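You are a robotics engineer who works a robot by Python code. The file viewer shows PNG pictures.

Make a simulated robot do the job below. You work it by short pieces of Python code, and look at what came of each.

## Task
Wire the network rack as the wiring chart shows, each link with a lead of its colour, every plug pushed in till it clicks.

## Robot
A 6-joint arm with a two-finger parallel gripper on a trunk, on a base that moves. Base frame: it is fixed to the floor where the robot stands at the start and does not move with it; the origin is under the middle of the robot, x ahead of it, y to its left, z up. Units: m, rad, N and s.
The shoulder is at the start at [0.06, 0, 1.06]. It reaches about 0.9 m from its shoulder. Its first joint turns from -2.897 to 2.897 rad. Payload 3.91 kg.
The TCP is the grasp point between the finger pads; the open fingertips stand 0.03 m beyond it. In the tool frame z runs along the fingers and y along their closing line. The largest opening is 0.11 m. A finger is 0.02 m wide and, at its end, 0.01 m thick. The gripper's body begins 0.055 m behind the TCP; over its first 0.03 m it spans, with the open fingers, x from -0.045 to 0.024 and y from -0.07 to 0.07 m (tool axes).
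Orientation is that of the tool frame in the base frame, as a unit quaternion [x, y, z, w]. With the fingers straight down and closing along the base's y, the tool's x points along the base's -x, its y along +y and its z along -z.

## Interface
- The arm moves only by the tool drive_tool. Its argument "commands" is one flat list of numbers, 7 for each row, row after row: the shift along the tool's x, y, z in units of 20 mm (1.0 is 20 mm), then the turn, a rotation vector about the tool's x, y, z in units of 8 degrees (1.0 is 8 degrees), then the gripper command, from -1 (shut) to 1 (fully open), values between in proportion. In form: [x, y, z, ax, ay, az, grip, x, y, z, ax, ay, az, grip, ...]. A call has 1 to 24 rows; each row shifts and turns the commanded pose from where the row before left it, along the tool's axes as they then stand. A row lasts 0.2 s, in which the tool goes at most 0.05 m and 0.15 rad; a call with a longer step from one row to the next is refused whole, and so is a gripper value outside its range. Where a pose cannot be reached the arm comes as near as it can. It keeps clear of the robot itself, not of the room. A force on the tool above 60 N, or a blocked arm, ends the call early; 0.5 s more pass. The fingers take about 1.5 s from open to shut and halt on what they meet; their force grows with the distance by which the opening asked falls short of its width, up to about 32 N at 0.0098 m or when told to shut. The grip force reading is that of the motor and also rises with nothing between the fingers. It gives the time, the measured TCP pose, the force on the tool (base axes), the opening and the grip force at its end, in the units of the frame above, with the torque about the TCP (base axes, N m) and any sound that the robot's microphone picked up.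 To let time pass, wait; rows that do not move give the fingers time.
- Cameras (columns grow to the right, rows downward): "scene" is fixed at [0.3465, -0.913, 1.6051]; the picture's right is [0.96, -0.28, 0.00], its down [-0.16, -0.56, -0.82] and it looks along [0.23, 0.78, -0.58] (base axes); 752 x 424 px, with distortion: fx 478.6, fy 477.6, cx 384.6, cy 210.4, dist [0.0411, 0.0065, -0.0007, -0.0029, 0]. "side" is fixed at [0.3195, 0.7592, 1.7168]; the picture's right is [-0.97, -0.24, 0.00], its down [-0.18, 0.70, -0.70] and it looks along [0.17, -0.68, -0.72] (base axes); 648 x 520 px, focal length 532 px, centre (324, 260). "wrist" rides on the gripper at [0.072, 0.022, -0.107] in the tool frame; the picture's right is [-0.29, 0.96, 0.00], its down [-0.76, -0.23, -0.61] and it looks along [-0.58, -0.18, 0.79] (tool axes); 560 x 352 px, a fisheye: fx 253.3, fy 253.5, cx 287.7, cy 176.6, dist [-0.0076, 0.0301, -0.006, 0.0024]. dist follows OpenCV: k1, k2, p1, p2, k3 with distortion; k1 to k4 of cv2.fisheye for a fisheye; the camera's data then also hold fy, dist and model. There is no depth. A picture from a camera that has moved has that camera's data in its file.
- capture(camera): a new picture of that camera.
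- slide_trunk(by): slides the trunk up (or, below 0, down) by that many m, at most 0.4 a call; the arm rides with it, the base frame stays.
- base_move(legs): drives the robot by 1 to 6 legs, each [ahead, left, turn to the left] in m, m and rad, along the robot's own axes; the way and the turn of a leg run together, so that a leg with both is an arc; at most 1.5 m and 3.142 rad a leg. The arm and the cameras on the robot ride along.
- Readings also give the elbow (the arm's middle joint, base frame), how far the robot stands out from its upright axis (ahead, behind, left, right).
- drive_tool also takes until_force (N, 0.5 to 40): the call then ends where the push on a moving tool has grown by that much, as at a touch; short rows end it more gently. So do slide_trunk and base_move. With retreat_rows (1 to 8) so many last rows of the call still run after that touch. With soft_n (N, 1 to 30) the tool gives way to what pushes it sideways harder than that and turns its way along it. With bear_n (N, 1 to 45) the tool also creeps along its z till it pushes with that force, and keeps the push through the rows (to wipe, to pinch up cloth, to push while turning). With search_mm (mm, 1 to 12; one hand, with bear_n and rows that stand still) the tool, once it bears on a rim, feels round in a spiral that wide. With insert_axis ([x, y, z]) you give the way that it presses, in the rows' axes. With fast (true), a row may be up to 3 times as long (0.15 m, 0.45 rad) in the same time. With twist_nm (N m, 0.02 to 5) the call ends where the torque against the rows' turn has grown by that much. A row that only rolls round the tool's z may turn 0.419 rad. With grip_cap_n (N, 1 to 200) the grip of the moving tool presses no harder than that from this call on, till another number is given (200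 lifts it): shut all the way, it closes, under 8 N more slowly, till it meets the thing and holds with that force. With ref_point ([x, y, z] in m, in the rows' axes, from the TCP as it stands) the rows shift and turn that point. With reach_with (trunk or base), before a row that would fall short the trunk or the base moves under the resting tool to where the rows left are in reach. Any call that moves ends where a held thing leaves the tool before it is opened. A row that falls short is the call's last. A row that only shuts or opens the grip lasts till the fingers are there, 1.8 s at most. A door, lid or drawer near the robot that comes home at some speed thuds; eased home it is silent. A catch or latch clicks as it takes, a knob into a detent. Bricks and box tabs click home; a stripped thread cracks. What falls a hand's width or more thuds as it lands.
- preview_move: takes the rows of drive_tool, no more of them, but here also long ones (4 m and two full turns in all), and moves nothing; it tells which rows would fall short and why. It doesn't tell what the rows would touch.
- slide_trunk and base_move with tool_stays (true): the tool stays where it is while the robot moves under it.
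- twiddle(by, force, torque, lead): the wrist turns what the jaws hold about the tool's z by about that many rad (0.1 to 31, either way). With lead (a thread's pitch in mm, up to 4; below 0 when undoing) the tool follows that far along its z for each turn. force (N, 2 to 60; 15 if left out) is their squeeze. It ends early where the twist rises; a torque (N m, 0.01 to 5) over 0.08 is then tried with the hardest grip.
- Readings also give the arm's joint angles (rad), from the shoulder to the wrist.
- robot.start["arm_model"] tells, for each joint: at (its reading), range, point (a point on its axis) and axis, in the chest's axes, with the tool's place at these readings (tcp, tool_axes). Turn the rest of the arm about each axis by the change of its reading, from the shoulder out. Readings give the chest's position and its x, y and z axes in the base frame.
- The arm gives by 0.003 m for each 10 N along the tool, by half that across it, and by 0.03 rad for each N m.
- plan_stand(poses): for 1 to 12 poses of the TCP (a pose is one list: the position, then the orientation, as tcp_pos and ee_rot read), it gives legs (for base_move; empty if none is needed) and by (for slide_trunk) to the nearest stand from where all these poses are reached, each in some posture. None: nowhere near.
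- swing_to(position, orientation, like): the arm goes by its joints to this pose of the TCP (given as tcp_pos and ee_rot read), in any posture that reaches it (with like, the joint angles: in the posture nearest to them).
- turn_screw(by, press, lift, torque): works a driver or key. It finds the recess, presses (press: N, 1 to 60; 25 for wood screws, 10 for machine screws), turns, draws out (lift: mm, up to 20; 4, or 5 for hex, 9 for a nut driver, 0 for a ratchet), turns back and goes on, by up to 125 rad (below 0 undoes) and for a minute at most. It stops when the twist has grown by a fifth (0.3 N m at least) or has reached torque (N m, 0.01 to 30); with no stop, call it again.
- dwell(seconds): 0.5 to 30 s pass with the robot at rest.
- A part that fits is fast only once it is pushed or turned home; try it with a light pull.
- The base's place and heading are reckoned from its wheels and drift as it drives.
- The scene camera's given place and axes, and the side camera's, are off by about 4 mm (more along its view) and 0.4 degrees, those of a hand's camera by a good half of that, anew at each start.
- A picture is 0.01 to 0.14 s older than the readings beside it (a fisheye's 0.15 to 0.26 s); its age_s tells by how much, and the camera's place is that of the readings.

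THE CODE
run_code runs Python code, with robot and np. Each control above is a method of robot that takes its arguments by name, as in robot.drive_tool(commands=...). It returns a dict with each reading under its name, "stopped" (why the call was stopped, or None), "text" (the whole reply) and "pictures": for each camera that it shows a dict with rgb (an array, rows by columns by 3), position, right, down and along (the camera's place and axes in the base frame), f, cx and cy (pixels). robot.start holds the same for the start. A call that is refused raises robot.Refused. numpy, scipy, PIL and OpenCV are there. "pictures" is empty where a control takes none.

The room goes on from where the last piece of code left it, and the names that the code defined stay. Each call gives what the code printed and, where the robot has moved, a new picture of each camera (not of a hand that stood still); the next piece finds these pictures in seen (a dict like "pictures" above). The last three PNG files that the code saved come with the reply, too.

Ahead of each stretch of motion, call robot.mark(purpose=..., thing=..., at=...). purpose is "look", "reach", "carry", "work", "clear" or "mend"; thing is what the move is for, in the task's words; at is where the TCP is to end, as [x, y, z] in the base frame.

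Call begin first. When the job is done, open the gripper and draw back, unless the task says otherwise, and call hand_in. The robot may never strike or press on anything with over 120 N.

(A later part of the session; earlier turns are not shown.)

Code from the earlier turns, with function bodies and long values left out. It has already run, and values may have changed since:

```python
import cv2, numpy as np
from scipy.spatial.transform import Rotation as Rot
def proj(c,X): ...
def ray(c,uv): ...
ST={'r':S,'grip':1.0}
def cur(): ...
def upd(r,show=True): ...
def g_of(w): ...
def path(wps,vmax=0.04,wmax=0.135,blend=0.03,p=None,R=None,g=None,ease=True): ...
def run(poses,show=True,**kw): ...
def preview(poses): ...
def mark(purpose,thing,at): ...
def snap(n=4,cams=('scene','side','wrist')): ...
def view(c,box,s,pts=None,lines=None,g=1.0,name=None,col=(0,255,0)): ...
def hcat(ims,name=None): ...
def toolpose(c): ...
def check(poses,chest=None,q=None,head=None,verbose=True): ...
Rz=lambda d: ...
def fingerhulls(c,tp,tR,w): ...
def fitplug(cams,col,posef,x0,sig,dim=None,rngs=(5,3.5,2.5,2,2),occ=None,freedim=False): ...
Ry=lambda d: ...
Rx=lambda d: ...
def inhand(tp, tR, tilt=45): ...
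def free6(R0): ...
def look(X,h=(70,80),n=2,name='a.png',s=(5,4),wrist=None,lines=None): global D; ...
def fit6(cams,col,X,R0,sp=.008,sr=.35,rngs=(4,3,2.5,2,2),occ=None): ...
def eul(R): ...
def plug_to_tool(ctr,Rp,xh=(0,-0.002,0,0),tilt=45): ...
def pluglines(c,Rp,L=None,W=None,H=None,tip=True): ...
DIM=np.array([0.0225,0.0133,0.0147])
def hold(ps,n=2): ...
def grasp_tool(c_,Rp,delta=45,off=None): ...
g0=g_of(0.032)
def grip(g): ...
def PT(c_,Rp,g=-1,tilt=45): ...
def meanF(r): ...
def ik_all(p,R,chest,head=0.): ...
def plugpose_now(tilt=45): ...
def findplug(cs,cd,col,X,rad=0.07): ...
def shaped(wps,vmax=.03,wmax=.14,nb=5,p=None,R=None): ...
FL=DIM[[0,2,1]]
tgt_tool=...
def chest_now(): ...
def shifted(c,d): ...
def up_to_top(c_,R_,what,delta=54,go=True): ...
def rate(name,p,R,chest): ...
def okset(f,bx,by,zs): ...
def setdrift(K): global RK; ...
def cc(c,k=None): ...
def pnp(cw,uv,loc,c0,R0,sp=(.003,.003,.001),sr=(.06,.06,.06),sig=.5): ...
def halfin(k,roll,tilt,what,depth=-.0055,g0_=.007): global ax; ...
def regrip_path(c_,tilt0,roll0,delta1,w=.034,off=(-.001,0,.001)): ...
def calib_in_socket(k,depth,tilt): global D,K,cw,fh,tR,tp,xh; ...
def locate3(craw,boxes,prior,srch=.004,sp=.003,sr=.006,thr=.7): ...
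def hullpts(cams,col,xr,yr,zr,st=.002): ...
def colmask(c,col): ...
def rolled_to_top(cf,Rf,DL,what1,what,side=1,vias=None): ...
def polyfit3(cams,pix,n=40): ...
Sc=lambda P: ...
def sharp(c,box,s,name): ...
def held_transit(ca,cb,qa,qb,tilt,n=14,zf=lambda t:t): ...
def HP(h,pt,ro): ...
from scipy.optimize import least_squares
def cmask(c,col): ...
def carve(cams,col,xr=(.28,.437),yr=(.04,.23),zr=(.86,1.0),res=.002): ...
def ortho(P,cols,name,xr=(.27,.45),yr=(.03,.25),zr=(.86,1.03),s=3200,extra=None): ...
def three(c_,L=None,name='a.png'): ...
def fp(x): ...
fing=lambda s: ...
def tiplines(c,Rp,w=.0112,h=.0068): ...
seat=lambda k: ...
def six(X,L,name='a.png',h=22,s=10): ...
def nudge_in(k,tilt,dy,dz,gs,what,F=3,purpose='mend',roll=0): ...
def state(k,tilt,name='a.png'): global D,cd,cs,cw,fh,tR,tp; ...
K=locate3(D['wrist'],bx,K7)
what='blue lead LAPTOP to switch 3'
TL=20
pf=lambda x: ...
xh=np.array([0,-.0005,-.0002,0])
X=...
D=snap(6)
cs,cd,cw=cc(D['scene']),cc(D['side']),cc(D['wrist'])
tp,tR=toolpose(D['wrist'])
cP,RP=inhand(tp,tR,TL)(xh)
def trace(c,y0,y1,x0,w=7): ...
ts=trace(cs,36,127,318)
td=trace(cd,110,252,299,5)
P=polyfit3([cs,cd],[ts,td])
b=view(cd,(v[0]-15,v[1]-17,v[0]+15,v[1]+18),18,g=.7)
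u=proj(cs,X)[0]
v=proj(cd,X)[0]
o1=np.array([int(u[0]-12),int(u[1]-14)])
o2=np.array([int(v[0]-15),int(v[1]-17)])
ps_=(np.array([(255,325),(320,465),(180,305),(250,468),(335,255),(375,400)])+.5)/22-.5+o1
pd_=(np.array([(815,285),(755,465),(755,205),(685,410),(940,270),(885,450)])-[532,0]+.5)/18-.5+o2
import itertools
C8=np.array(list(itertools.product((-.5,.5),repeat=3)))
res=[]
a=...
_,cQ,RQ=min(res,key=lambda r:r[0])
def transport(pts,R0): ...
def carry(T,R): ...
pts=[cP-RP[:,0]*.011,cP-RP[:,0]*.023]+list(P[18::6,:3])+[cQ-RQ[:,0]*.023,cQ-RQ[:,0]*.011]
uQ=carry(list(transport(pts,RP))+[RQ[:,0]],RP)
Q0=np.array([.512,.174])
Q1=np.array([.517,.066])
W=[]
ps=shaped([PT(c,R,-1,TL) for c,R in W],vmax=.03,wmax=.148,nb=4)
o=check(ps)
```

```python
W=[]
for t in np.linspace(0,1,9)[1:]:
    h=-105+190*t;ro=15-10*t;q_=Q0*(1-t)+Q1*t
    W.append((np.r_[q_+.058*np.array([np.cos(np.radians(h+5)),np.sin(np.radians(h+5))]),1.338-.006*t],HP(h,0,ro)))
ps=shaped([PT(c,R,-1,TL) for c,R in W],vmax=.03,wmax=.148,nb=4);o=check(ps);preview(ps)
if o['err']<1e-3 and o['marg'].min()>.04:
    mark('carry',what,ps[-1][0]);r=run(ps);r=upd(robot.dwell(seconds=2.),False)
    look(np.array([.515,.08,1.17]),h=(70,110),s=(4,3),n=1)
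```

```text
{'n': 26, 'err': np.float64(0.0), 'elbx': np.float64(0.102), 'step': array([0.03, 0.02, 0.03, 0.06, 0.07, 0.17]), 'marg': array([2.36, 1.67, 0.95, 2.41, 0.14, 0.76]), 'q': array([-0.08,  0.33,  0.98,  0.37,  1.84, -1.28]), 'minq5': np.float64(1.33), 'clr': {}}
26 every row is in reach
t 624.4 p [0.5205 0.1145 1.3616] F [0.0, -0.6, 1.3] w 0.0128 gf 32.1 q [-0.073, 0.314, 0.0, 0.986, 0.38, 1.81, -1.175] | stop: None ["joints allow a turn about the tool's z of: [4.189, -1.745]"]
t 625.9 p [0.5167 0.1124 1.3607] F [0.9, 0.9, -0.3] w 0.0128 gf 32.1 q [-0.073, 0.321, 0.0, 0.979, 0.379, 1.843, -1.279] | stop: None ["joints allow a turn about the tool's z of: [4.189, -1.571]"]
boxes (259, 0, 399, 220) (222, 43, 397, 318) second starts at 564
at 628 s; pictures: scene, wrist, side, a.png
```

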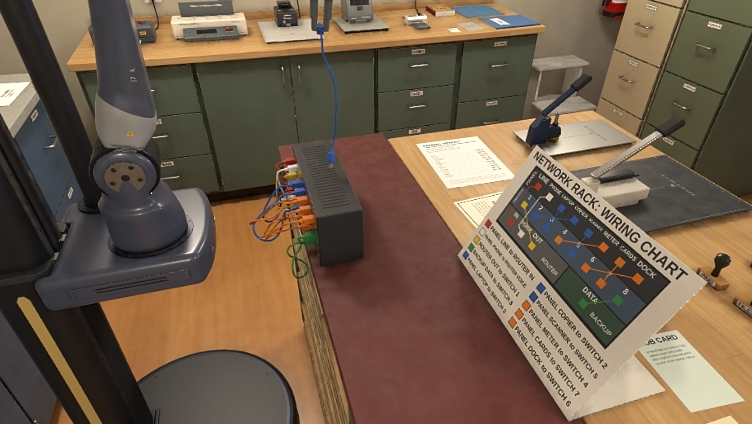

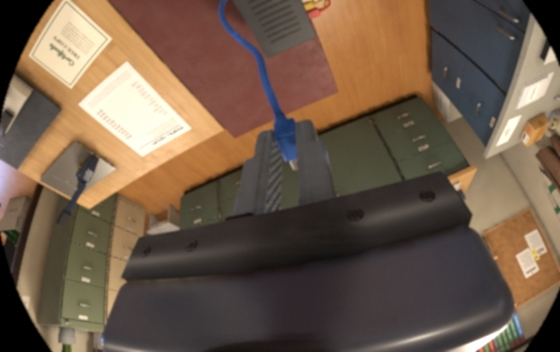

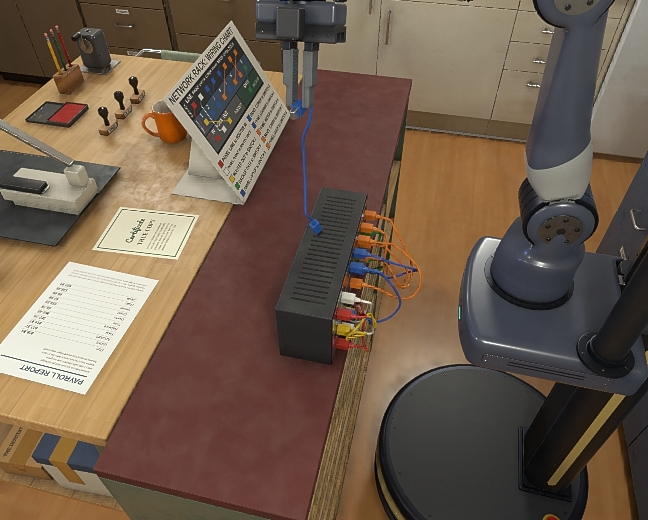

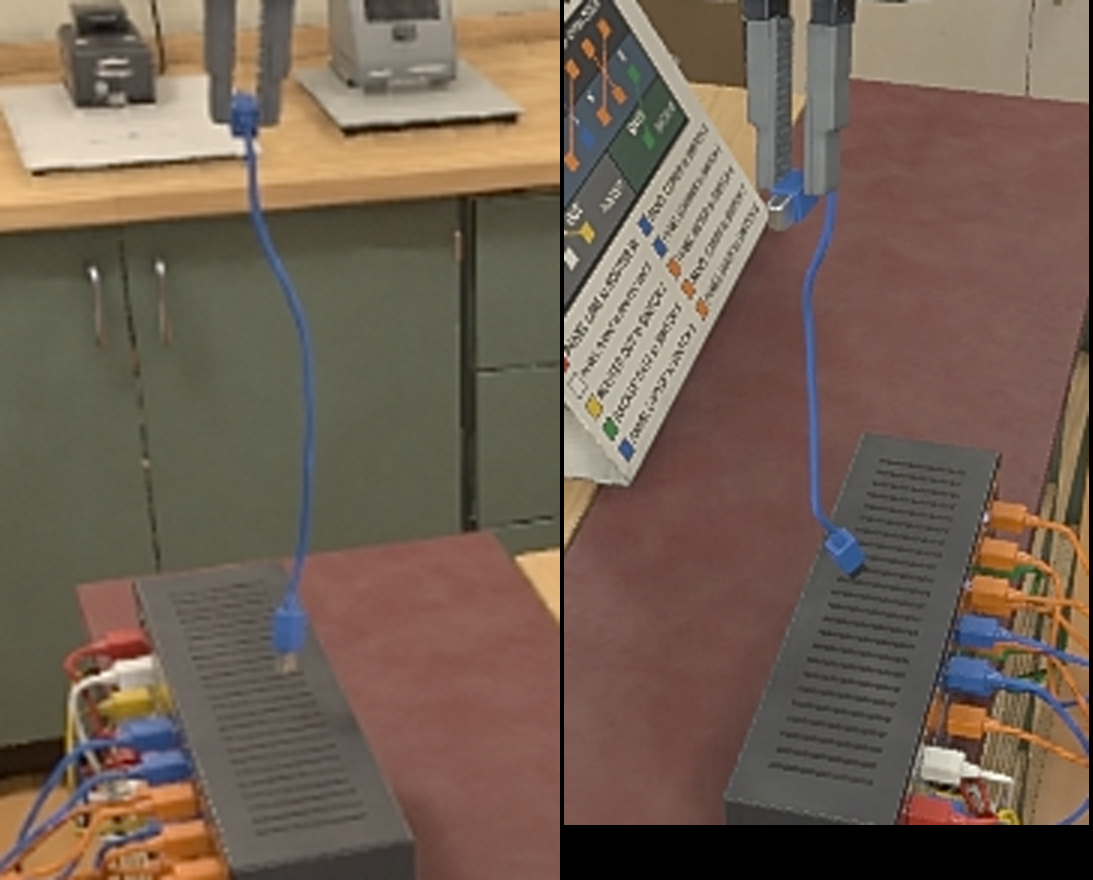

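```python
for i in range(2):
    d=snap(1,('scene','side'));cs,cd=cc(d['scene']),cc(d['side'])
    X,e=findplug(cs,cd,'blue',np.array([.51,.06,1.06]),.03);print(X,e)
D=snap(4);cs,cd=cc(D['scene']),cc(D['side']);X,e=findplug(cs,cd,'blue',X,.02);print(X,e)
R0=Rz(180)@RQ
c_,R_,o=fit6([cs,cd],'blue',X,R0,rngs=(3,2,2));print(c_,R_[:,0].round(2),R_[:,2].round(2),o['med'],o['n'])
ims=[]
for L in(None,pluglines(c_,R_)):
  for c in(cs,cd):
    u=proj(c,c_)[0];ims.append(view(c,(u[0]-13,u[1]-16,u[0]+13,u[1]+16),13,g=.7,lines=L))
hcat(ims,'a.png');print(ST['r']['time'])
```

```text
[0.5101 0.0691 1.0614] [0.5272 0.6628]
[0.5101 0.0691 1.0614] [0.5272 0.6628]
[0.5101 0.0691 1.0614] [0.5272 0.6628]
[0.5097 0.0686 1.0599] [-0.23 -0.27 -0.94] [-0.58 -0.74  0.35] 0.0351505665421096 [18, 21]
627.9
at 628 s; pictures: a.png
```

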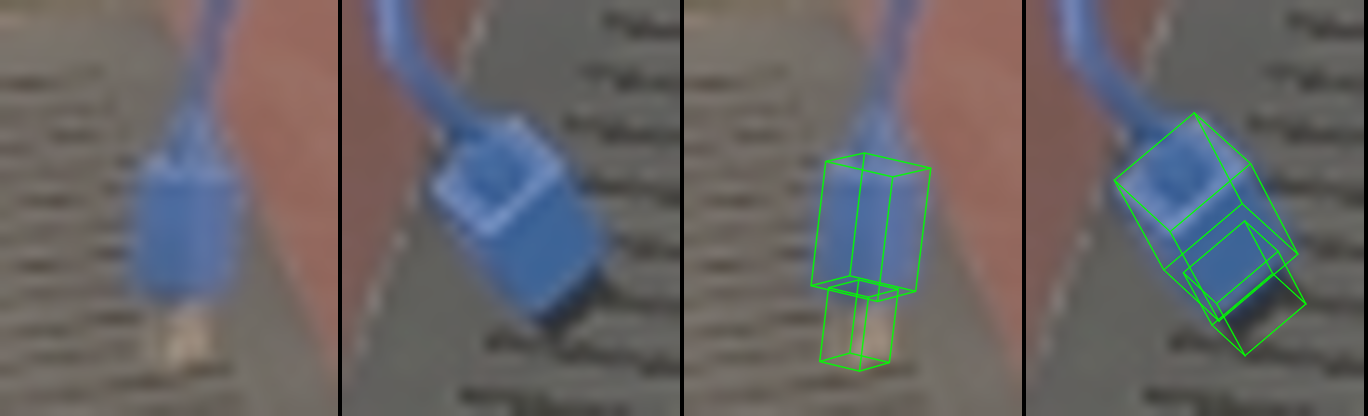

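```python
dlay=np.array([np.cos(np.radians(150)),np.sin(np.radians(150)),0]);P0=np.array([.528,.120,0]);R85=HP(85,0,5)
def LP_(s,z,R=None): return PT(P0+dlay*s+[0,0,z],R85 if R is None else R,-1,TL)
ps=path([LP_(0,1.318),LP_(.003,1.311),LP_(.03,1.303),LP_(.07,1.289)],vmax=.008,blend=.003);o=check(ps)
mark('carry',what,ps[-1][0]);r=run(hold(ps,3))
def qlook(X0,R0,dim=DIM,name='a.png',rad=.03):
    global D,cs,cd
    D=snap(4);cs,cd=cc(D['scene']),cc(D['side']);X,e=findplug(cs,cd,'blue',np.array(X0),rad);print('found',X,e)
    if X is None: X=np.array(X0)
    best=None
    for pit in(0,15,30,45):
        Rg=Rot.from_rotvec(np.cross([0,0,1],dlay)*np.radians(pit)).as_matrix()@R0
        c_,R_,o=fit6([cs,cd],'blue',X,Rg,rngs=(3,2,2));s_=o['med']*30-sum(o['n'])*.2
        if best is None or s_<best[0]:best=(s_,c_,R_,o)
    _,c_,R_,o=best;print(c_,'axis',R_[:,0].round(2),'wide',R_[:,2].round(2),'tip',(c_+R_[:,0]*.0247).round(4),round(o['med'],2),o['n'])
    ims=[]
    for L in(None,pluglines(c_,R_)):
        for c in(cs,cd):
            u=proj(c,c_)[0];ims.append(view(c,(u[0]-16,u[1]-18,u[0]+16,u[1]+14),10,g=.7,lines=L))
    hcat(ims,name);return c_,R_
cQ,RQ=qlook([.505,.07,1.04],R_)
```

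```text
{'n': 14, 'err': np.float64(0.0), 'elbx': np.float64(0.097), 'step': array([0.01, 0.02, 0.03, 0.  , 0.02, 0.01]), 'marg': array([2.69, 1.65, 0.95, 2.49, 0.18, 1.7 ]), 'q': array([-0.17,  0.19,  1.28,  0.36,  1.66, -1.25]), 'minq5': np.float64(1.56), 'clr': {}}
t 631.4 p [0.4676 0.1456 1.3175] F [1.0, -1.0, -0.9] w 0.0127 gf 31.7 q [-0.169, 0.183, 0.0, 1.272, 0.367, 1.665, -1.246] | stop: None ['mean force: [-0.17, -0.33, -0.05]', "joints allow a turn about the tool's z of: [4.189, -1.745]"]
found [0.5182 0.0812 1.0404] [0.574  0.7318]
[0.5168 0.081  1.041 ] axis [ 0.17 -0.53 -0.83] wide [-0.42 -0.8   0.43] tip [0.5209 0.0678 1.0206] 0.13 [15, 15]
at 631 s; pictures: scene, wrist, side, a.png
```

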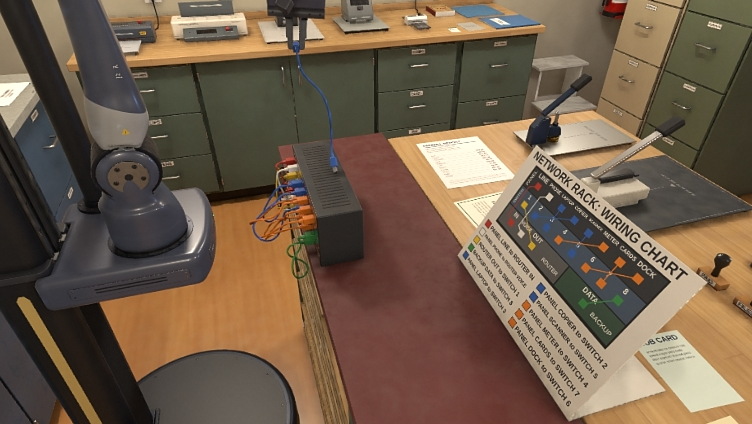

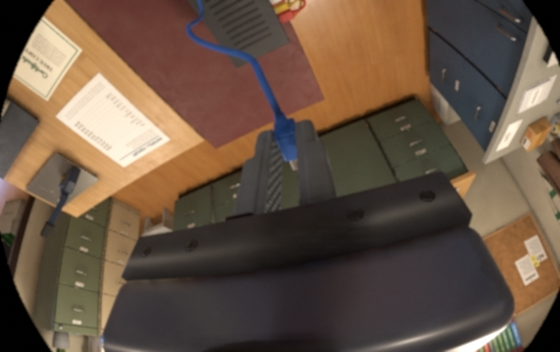

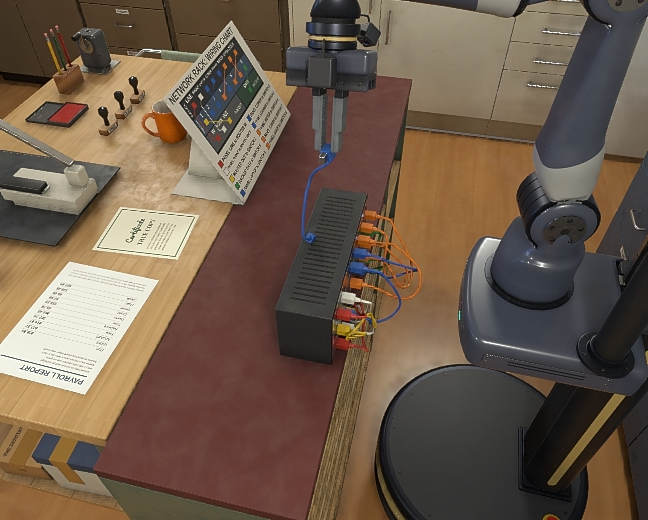

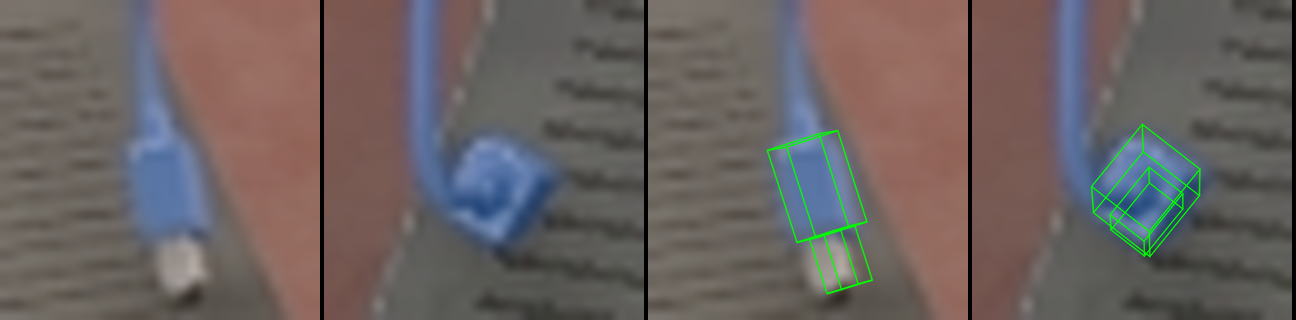

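```python
ps=path([PT((.447,.148,1.277),HP(70,0,3),-1,TL),PT((.425,.138,1.252),HP(52,0,0),-1,TL)],vmax=.012,wmax=.09,blend=.005);o=check(ps)
mark('carry',what,ps[-1][0]);r=run(hold(ps,3))
dlay=np.array([-1.,0.1,0]);cQ,RQ=qlook([.51,.078,1.037],RQ)
a=RQ[:,0];upv=np.array([0,0,1.])-a*a[2];upv/=np.linalg.norm(upv);print('heading',np.degrees(np.arctan2(a[1],a[0])),'pitch',np.degrees(np.arcsin(-a[2])),'roll',np.degrees(np.arctan2(np.cross(upv,RQ[:,2])@a,upv@RQ[:,2])))
```

```text
{'n': 8, 'err': np.float64(0.0), 'elbx': np.float64(-0.001), 'step': array([0.02, 0.04, 0.05, 0.03, 0.05, 0.09]), 'marg': array([2.62, 1.38, 1.01, 2.5 , 0.38, 1.79]), 'q': array([-0.25, -0.09,  1.65,  0.22,  1.31, -0.68]), 'minq5': np.float64(1.21), 'clr': {}}
t 633.7 p [0.4205 0.1296 1.2816] F [0.0, -0.3, 0.2] w 0.0127 gf 31.6 q [-0.243, -0.087, 0.0, 1.635, 0.213, 1.314, -0.677] | stop: None ['mean force: [-0.22, -0.03, -0.39]', "joints allow a turn about the tool's z of: [3.665, -2.269]"]
found [0.5018 0.0879 1.0361] [0.2879 0.3645]
[0.5032 0.0872 1.0355] axis [ 0.71 -0.49 -0.51] wide [-0.26 -0.85  0.45] tip [0.5207 0.0752 1.0228] 0.23 [15, 20]
heading -34.46987675263354 pitch 30.811941749754435 roll 58.11194313648568
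at 634 s; pictures: scene, wrist, side, a.png
```

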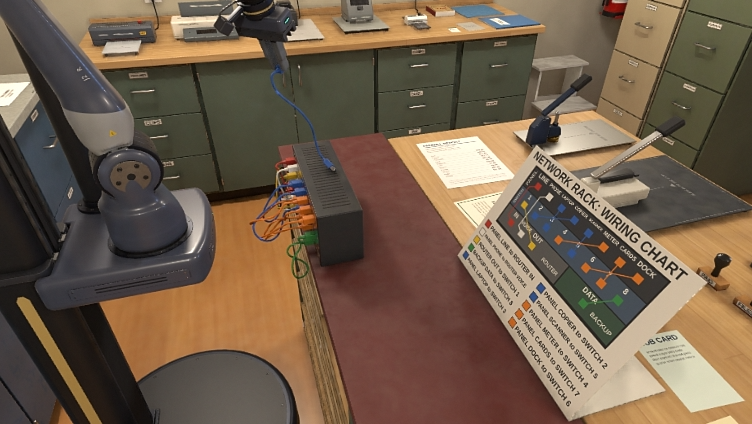

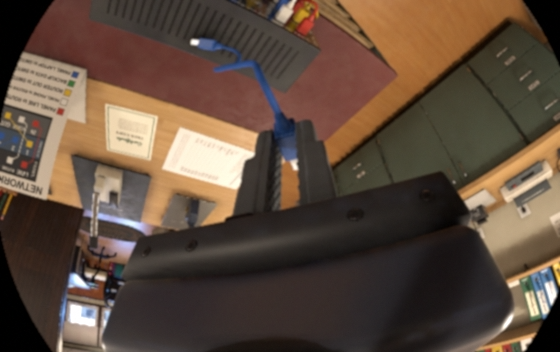

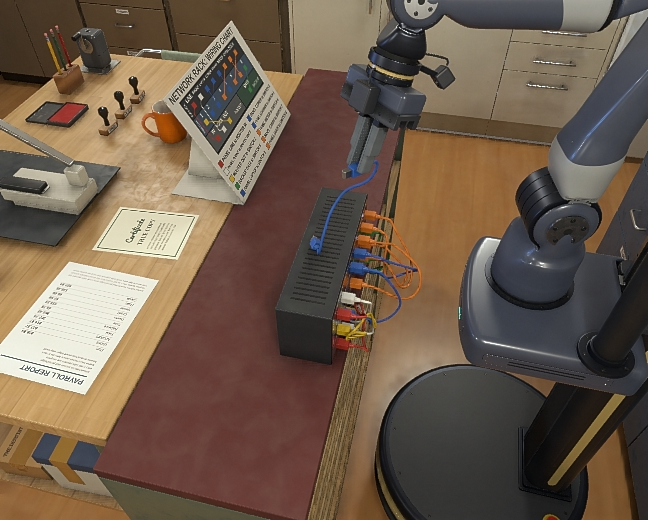

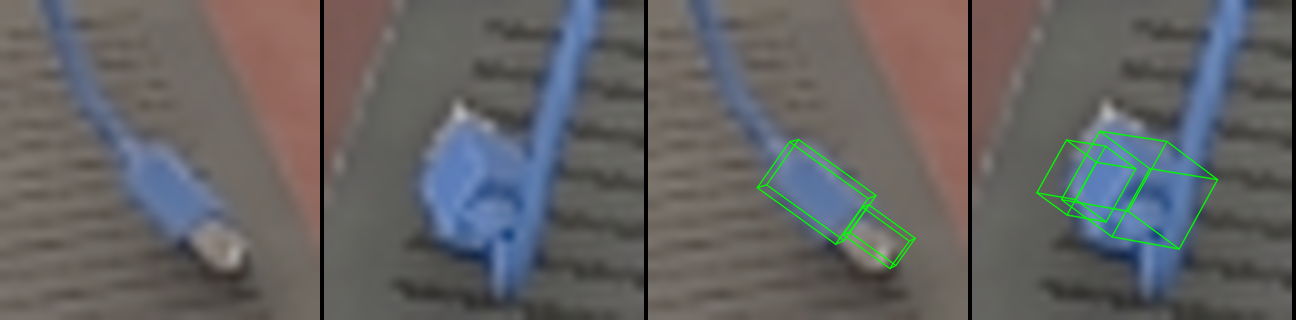

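```python
cw=cc(D['wrist']);X=np.array([.507,.085,1.035])
ims=[];org=[]
for c,h,s in((cw,18,13),(cs,12,19.5),(cd,12,19.5)):
    u=proj(c,X)[0];b=(int(u[0]-h),int(u[1]-h),int(u[0]-h)+2*h,int(u[1]-h)+2*h);org.append((b[:2],s));ims.append(view(c,b,s,g=.7))
hcat(ims,'a.png');print(org,[im.shape for im in ims])
res=[]
for h_ in(-75,-55):
  for ro in(20,45,70):
    c_,R_,o=fit6([cw,cs],'blue',X,HP(h_,38,ro),rngs=(2.5,2,2));print(h_,ro,c_,eul(R_),round(o['med'],2),o['n'])
```

```text
[((187, 26), 13), ((317, 151), 19.5), ((302, 230), 19.5)] [(468, 468, 3), (468, 468, 3), (468, 468, 3)]
-75 20 [0.5033 0.0859 1.0376] [-50.4  50.1  27.9] 0.21 [29, 15]
-75 45 [0.5033 0.0864 1.0379] [-71.4   5.   40.2] 0.16 [28, 17]
-75 70 [0.5045 0.0824 1.0376] [-86.5 -19.9  42. ] 0.15 [27, 17]
-55 20 [0.5032 0.0861 1.0377] [-52.1  48.4  26.1] 0.2 [29, 15]
-55 45 [0.5034 0.0871 1.0374] [-50.7  32.9  47.6] 0.21 [31, 15]
-55 70 [0.5039 0.085  1.0372] [-83.1  -9.2  41.1] 0.18 [27, 11]
at 634 s; pictures: a.png
```

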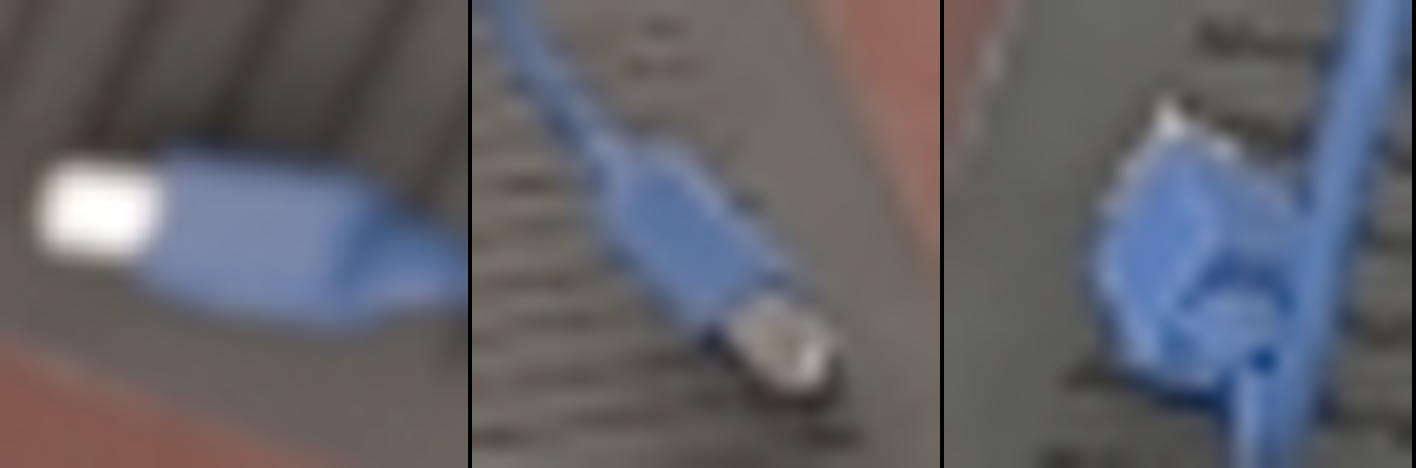

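```python
ex=np.array([.395,.097]);W=[]
for h,z in((35,1.248),(18,1.243),(2,1.237),(-14,1.23)):
    W.append((np.r_[ex+.05*np.array([np.cos(np.radians(h)),np.sin(np.radians(h))]),z],HP(h,0,0)))
ps=path([PT(c,R,-1,TL) for c,R in W],vmax=.014,wmax=.13,blend=.005);o=check(ps);preview(ps)
mark('carry',what,ps[-1][0]);r=run(hold(ps,3))
def q3(X,name='a.png'):
    global D,cw,cs,cd,org
    D=snap(4);cw,cs,cd=cc(D['wrist']),cc(D['scene']),cc(D['side']);ims=[];org=[]
    for c,h,s in((cw,24,9.75),(cs,16,14.6),(cd,18,13)):
        u=proj(c,X)[0];b=(int(u[0]-h),int(u[1]-h),int(u[0]-h)+2*h,int(u[1]-h)+2*h);org.append((b[:2],s));ims.append(view(c,b,s,g=.7))
    hcat(ims,name)
q3(np.array([.503,.085,1.033]))
```

```text
{'n': 10, 'err': np.float64(0.0), 'elbx': np.float64(-0.004), 'step': array([0.01, 0.01, 0.01, 0.05, 0.03, 0.15]), 'marg': array([2.5 , 1.36, 0.95, 2.65, 0.72, 2.34]), 'q': array([-0.36, -0.08,  1.71, -0.21,  1.24,  0.66]), 'minq5': np.float64(1.11), 'clr': {}}
10 every row is in reach
t 636.9 p [0.433  0.0867 1.2574] F [0.4, 0.1, -0.5] w 0.0127 gf 31.7 q [-0.356, -0.082, 0.0, 1.703, -0.209, 1.239, 0.656] | stop: None ['mean force: [0.19, -0.2, -0.17]', "joints allow a turn about the tool's z of: [2.269, -3.665]"]
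at 637 s; pictures: scene, wrist, side, a.png
```

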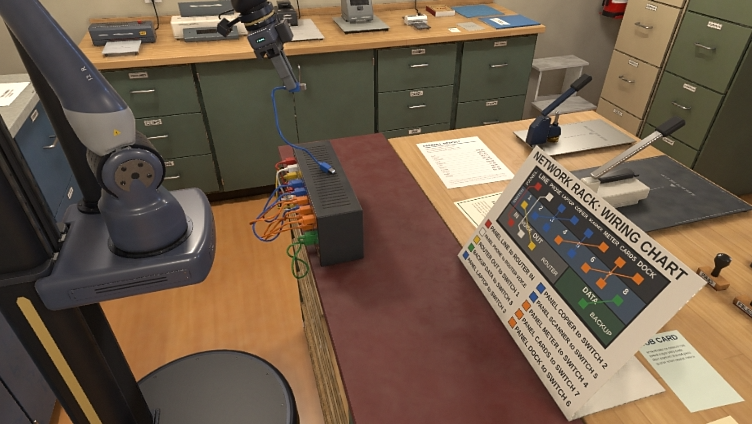

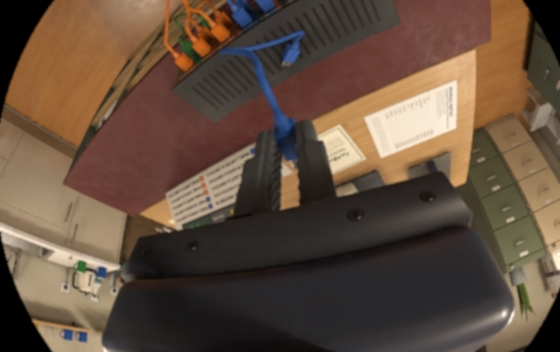

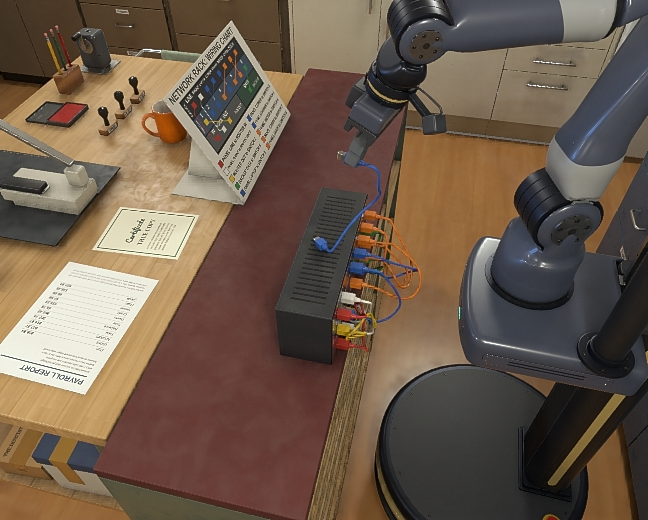

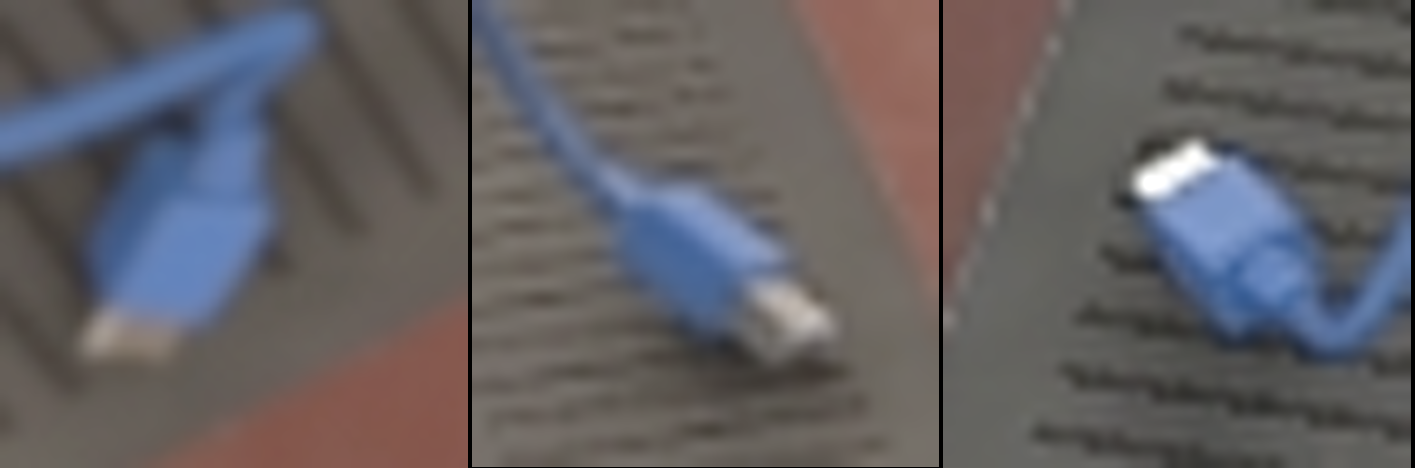

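```python
c_,R_,o=fit6([cw,cs,cd],'blue',np.array([.499,.088,1.033]),HP(-50,25,85),rngs=(3,2,2));print(c_,eul(R_),round(o['med'],2),o['n'])
W=[((.425,.088,1.19),HP(-14,0,0)),((.42,.10,1.135),HP(-12,0,0)),((.44,.135,1.085),HP(-8,0,0)),((.475,.162,1.056),HP(-6,0,0))]
ps=path([PT(c,R,-1,TL) for c,R in W],vmax=.014,blend=.02);o=check(ps);preview(ps)
mark('carry',what,ps[-1][0]);r=run(hold(ps,2))
q3(np.array([.497,.088,1.028]))
c_,R_,o=fit6([cs,cd],'blue',findplug(cs,cd,'blue',np.array([.497,.088,1.028]),.03)[0],HP(-45,0,90),rngs=(3,2,2));print(c_,eul(R_),round(o['med'],2),o['n'])
look(np.array([.45,.13,1.04]),h=(55,45),s=(5,4.5),name='b.png')
```

```text
[0.4985 0.0793 1.031 ] [-50.9  21.8  74.9] 0.28 [30, 18, 21]
{'n': 17, 'err': np.float64(0.0), 'elbx': np.float64(-0.001), 'step': array([0.01, 0.04, 0.04, 0.01, 0.04, 0.02]), 'marg': array([2.35, 1.37, 0.67, 2.54, 0.79, 2.15]), 'q': array([-0.51,  0.29,  1.9 , -0.32,  0.69,  0.86]), 'minq5': np.float64(0.6), 'clr': {}}
17 every row is in reach
t 641.4 p [0.4639 0.1639 1.0845] F [-0.6, 0.1, 0.2] w 0.0127 gf 31.8 q [-0.513, 0.279, 0.0, 1.906, -0.316, 0.695, 0.85] | stop: None ['mean force: [0.32, 0.07, -0.05]', "joints allow a turn about the tool's z of: [2.094, -3.84]"]
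Traceback (most recent call last):
  File "code271", line 6, in <module>
    c_,R_,o=fit6([cs,cd],'blue',findplug(cs,cd,'blue',np.array([.497,.088,1.028]),.03)[0],HP(-45,0,90),rngs=(3,2,2));print(c_,eul(R_),round(o['med'],2),o['n'])
            ~~~~^^^^^^^^^^^^^^^^^^^^^^^^^^^^^^^^^^^^^^^^^^^^^^^^^^^^^^^^^^^^^^^^^^^^^^^^^^^^^^^^^^^^^^^^^^^^^^^^^^^^
  File "code27", line 3, in fit6
    f6=free6(R0);x,o=fitplug(cams,col,f6,[*X,0,0,0],[sp]*3+[sr]*3,rngs=rngs,occ=occ);c_,R_=f6(x)
                                         ^^^^^^^^^^
TypeError: Value after * must be an iterable, not NoneType
at 641 s; pictures: scene, wrist, side, a.png
```

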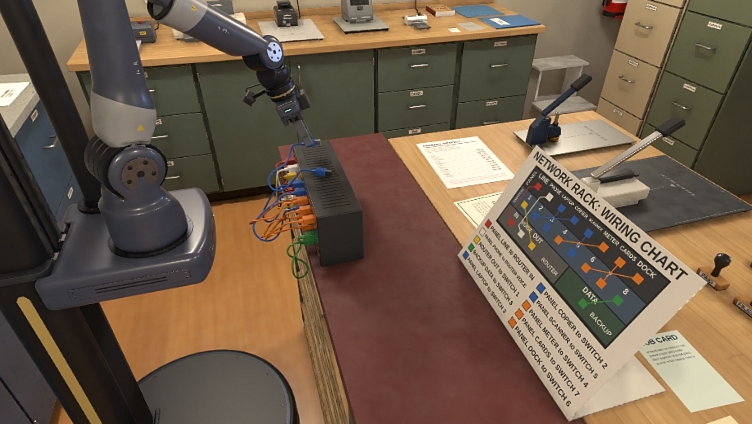

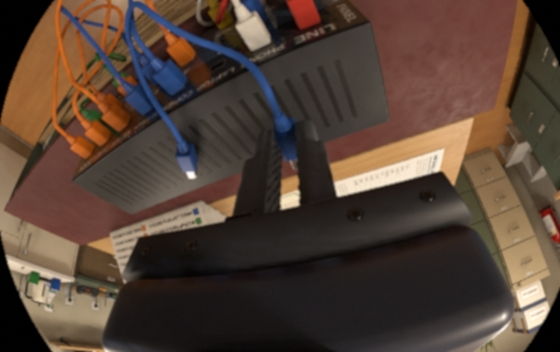

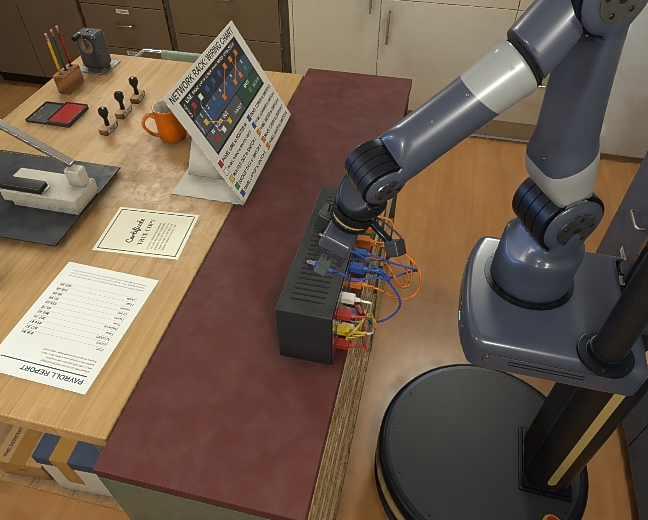

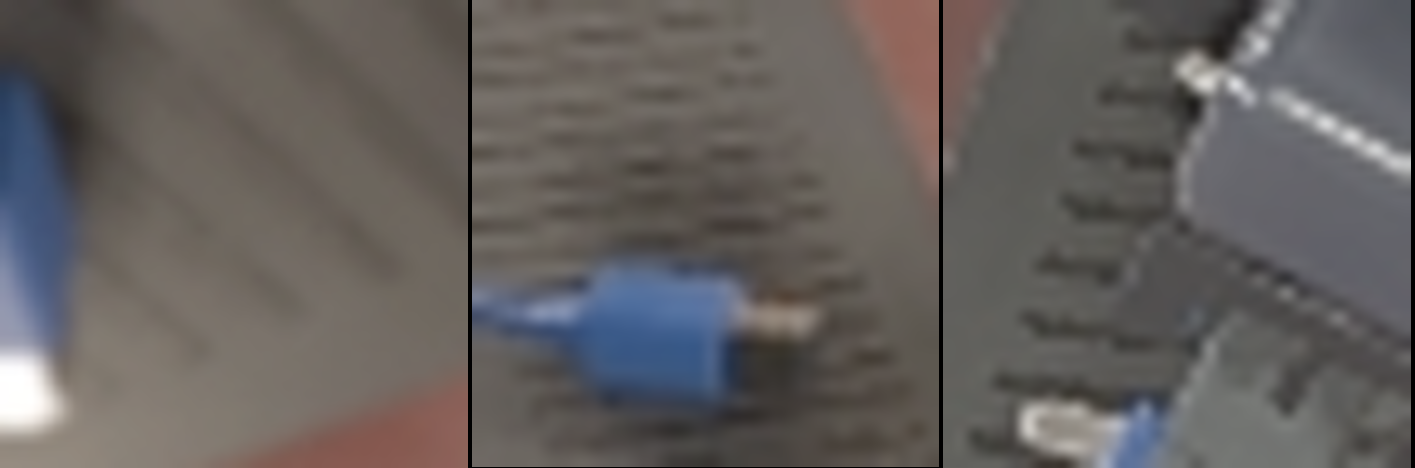

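```python
r_=ray(cw,[187,160])[0];X=cw['position']+r_*(1.027-cw['position'][2])/r_[2];print(X)
for dim,nm in((FL,'flat'),(DIM,'tall')):
    f6=free6(Rz(-18));x,o=fitplug([cw,cs],'blue',f6,[*X,0,0,0],[.003]*3+[.15,.1,.1],dim=dim,rngs=(4,3,2,2));cf,Rf=f6(x);print(nm,cf,eul(Rf),round(o['med'],3),o['n'])
q3(cf)
view(cw,(90,0,340,200),4.5,g=.6,name='b.png')
view(cs,(255,130,345,200),9,g=.7,name='c.png')
```

```text
[0.4862 0.0657 1.027 ]
flat [0.4836 0.0675 1.0264] [-31.2   2.4  -4.2] 0.257 [48, 18]
tall [0.4834 0.0677 1.0263] [-28.6   5.3  -0.5] 0.082 [48, 18]
at 641 s; pictures: a.png, b.png, c.png
```

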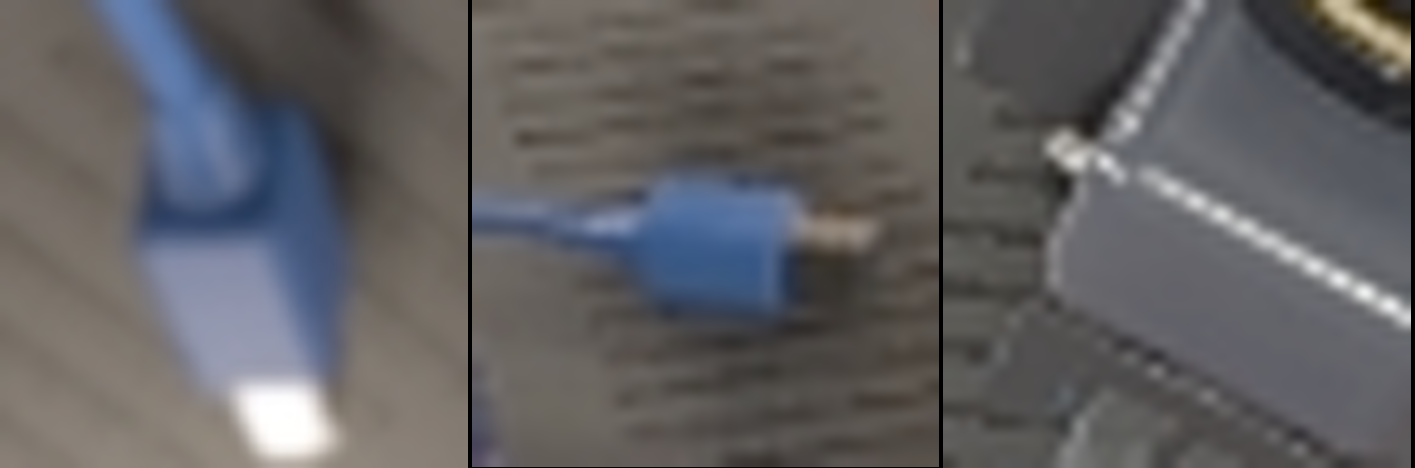

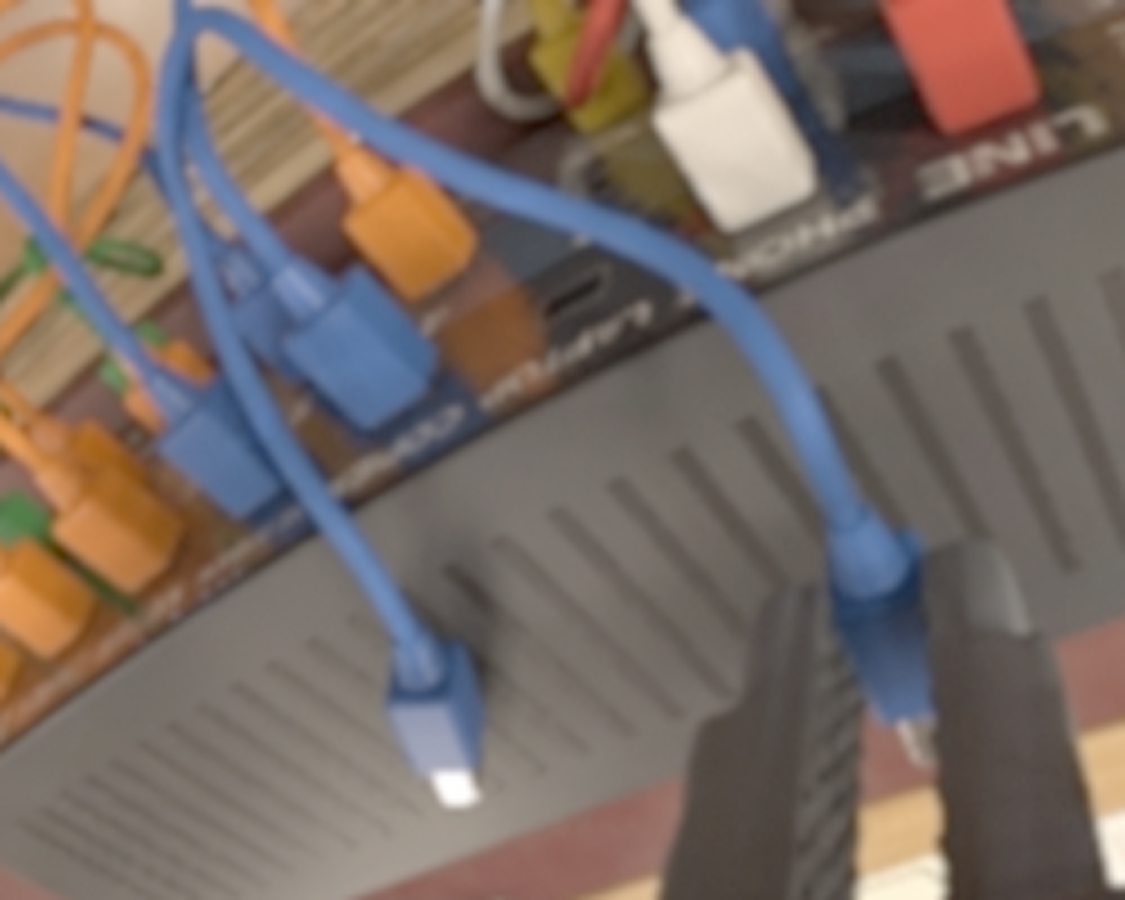

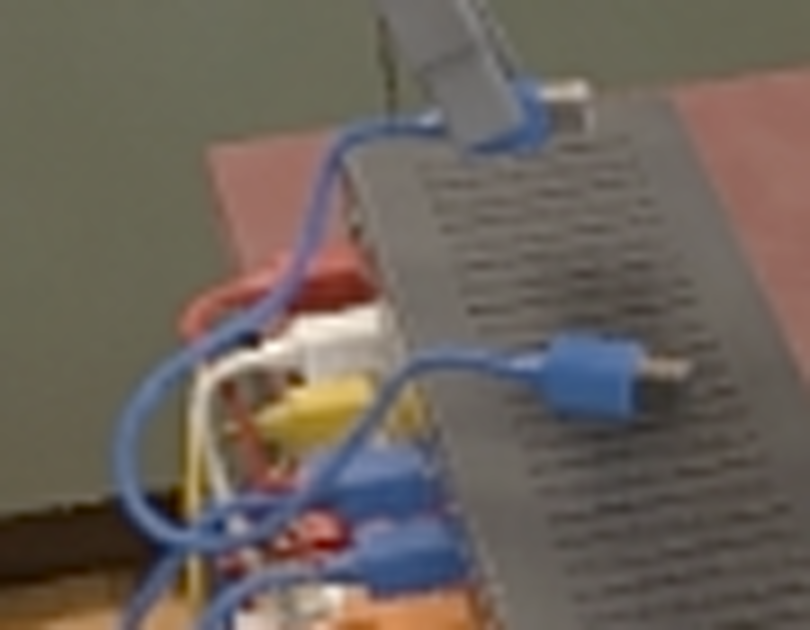

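```python
ch,hd=chest_now();cS=np.array([.492,.172,1.0272])
for h in(-12,-22):
    ps=[(*grasp_tool(cS,Rz(h),d,np.array([.002*(70-d)/45,0,.0005+.002*(70-d)/45])),g0) for d in np.linspace(70,25,10)]
    o=check(ps);print(o['Q'][1::3].round(2))
xh25=np.array([-.002,-.0025,0,0])
for k_ in((1,2),(0,2)):
  for z in(1.02,1.06,1.14):
    p_,R_=tgt_tool(K,k_,0.,-90,xh25,65);c=np.array([ch[0],ch[1],z]);q,e=ik_all(p_,R_,c,hd);print(k_,z,rate('',p_,R_,c),q.round(2))
for c0 in((.365,.12,1.065),(.375,.12,1.065)):
    p_,R_=plug_to_tool(np.array(c0),Rx(-90),xh25,65);q,e=ik_all(p_,R_,ch,hd);print(c0,rate('',p_,R_,ch),q.round(2))
```

```text
{'n': 10, 'err': np.float64(0.0), 'elbx': np.float64(0.148), 'step': array([0.04, 0.12, 0.05, 0.23, 0.11, 0.25]), 'marg': array([2.  , 1.45, 0.48, 0.99, 1.01, 0.24]), 'q': array([-0.86,  0.61,  2.17, -1.87,  1.  ,  2.76]), 'minq5': np.float64(0.46), 'clr': {('rack', 'fing'): (0.004, 9)}}
[[-0.53  0.4   1.86 -0.39  0.66  1.04]
 [-0.65  0.39  2.   -0.99  0.55  1.69]
 [-0.77  0.46  2.11 -1.58  0.69  2.36]
 [-0.86  0.61  2.17 -1.87  1.    2.76]]
{'n': 10, 'err': np.float64(0.0), 'elbx': np.float64(0.156), 'step': array([0.04, 0.15, 0.08, 0.17, 0.09, 0.41]), 'marg': array([1.95, 1.41, 0.59, 1.25, 0.94, 0.34]), 'q': array([-0.91,  0.65,  2.06, -1.61,  1.07,  2.67]), 'minq5': np.float64(0.58), 'clr': {('rack', 'fing'): (0.004, 9)}}
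[[-0.56  0.42  1.83 -0.43  0.73  1.26]
 [-0.69  0.43  1.94 -0.93  0.69  1.8 ]
 [-0.81  0.51  2.02 -1.37  0.82  2.32]
 [-0.91  0.65  2.06 -1.61  1.07  2.67]]
(1, 2) 1.02 (2.26,1.57,e0.16) [-1.15  0.85  2.26 -1.57  1.57  1.53]
(1, 2) 1.06 (2.21,1.57,e0.17) [-1.15  1.01  2.21 -1.57  1.57  1.65]
(1, 2) 1.14 (2.08,1.57,e0.19) [-1.15  1.3   2.08 -1.57  1.57  1.81]
(0, 2) 1.02 (2.29,1.57,e0.14) [-1.15  0.66  2.29 -1.57  1.57  1.37]
(0, 2) 1.06 (2.26,1.57,e0.16) [-1.15  0.83  2.26 -1.57  1.57  1.52]
(0, 2) 1.14 (2.16,1.57,e0.19) [-1.15  1.15  2.16 -1.57  1.57  1.73]
(0.365, 0.12, 1.065) (2.30,1.57,e0.11) [-1.36  0.85  2.3  -1.33  1.57  1.58]
(0.375, 0.12, 1.065) (2.29,1.57,e0.12) [-1.32  0.85  2.29 -1.38  1.57  1.57]
at 641 s; pictures: none, as the robot has not moved
```

```python
RS=Rz(-18);cS=np.array([.492,.172,1.0268])
ps=path([PT(cS+[-.002,-.001,.008],RS,-1,TL),PT(cS+[0,0,.003],RS,-1,TL)],vmax=.012,wmax=.1,blend=.004);check(ps)
mark('carry',what+', set down to regrip flatter',PT(cS,RS,-1,TL)[0]);r=run(ps)
d=cur()[1].T@np.array([0,0,-.0015]);r=upd(robot.drive_tool(commands=[*map(float,d/.02),0,0,0,-1]*3+[0,0,0,0,0,0,-1],until_force=2.5));print(plugpose_now(TL)[0],meanF(r))
r=grip(g_of(.03))
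D=snap(4);cw,cs,cd=cc(D['wrist']),cc(D['scene']),cc(D['side']);tp,tR=toolpose(D['wrist']);c0,R0=inhand(tp,tR,TL)(xh);print(c0,eul(R0))
for dim,nm in((FL,'flat'),(DIM,'tall')):
    f6=free6(R0);x,o=fitplug([cw],'blue',f6,[*c0[:2],1.0266,0,0,0],[.003,.003,.0005,.1,.05,.15],dim=dim,rngs=(6,4,3,2,2),occ=[[h for s_,h in fingerhulls(cw,tp,tR,.03)]]);cf,Rf=f6(x);print(nm,cf,eul(Rf),round(o['med'],3),o['n'])
u=proj(cw,cf)[0];hcat([view(cw,(u[0]-40,u[1]-40,u[0]+40,u[1]+35),7,g=.6,lines=L) for L in(pluglines(cf,Rf),None)],'a.png')
```

```text
{'n': 4, 'err': np.float64(0.0), 'elbx': np.float64(0.13), 'step': array([0.01, 0.04, 0.03, 0.04, 0.01, 0.12]), 'marg': array([2.31, 1.65, 0.76, 2.45, 1.29, 1.83]), 'q': array([-0.55,  0.41,  1.84, -0.42,  0.71,  1.17]), 'minq5': np.float64(0.6), 'clr': {('rack', 'fing'): (0.01, 3)}}
t 642.7 p [0.4842 0.1753 1.0585] F [0.5, -0.2, -1.1] w 0.0127 gf 31.9 q [-0.548, 0.407, 0.0, 1.831, -0.415, 0.714, 1.157] | stop: None ["joints allow a turn about the tool's z of: [1.745, -4.189]"]
t 644.0 p [0.4835 0.1744 1.0556] F [0.4, 0.8, -0.2] w 0.0127 gf 31.6 q [-0.546, 0.412, 0.0, 1.836, -0.422, 0.709, 1.171] | stop: stopped in row 4: the force on the tool changed by as much as was asked; the commanded pose now lies on the row's line, as far along as the tool got ["joints allow a turn about the tool's z of: [1.745, -4.189]", "stopped in row 4: the force on the tool changed by as much as was asked; the commanded pose now lies on the row's line, as far along as the tool got"]
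[0.4932 0.1709 1.0269] [ 0.4  0.8 -0.2]
t 644.8 p [0.4822 0.175  1.0552] F [0.1, -0.1, 0.7] w 0.0298 gf 0.0 q [-0.548, 0.412, 0.0, 1.838, -0.422, 0.709, 1.175] | stop: None ['mean force: [0.1, 0.31, -0.07]', "joints allow a turn about the tool's z of: [1.745, -4.189]"]
[0.492  0.1699 1.0274] [-18.1  -0.2  -0.1]
flat [0.497 0.172 1.027] [-4.1  1.3 -4.4] 0.743 [55]
tall [0.4954 0.1702 1.0267] [-10.9 -10.3 -12.3] 0.364 [49]
at 645 s; pictures: scene, wrist, side, a.png
```

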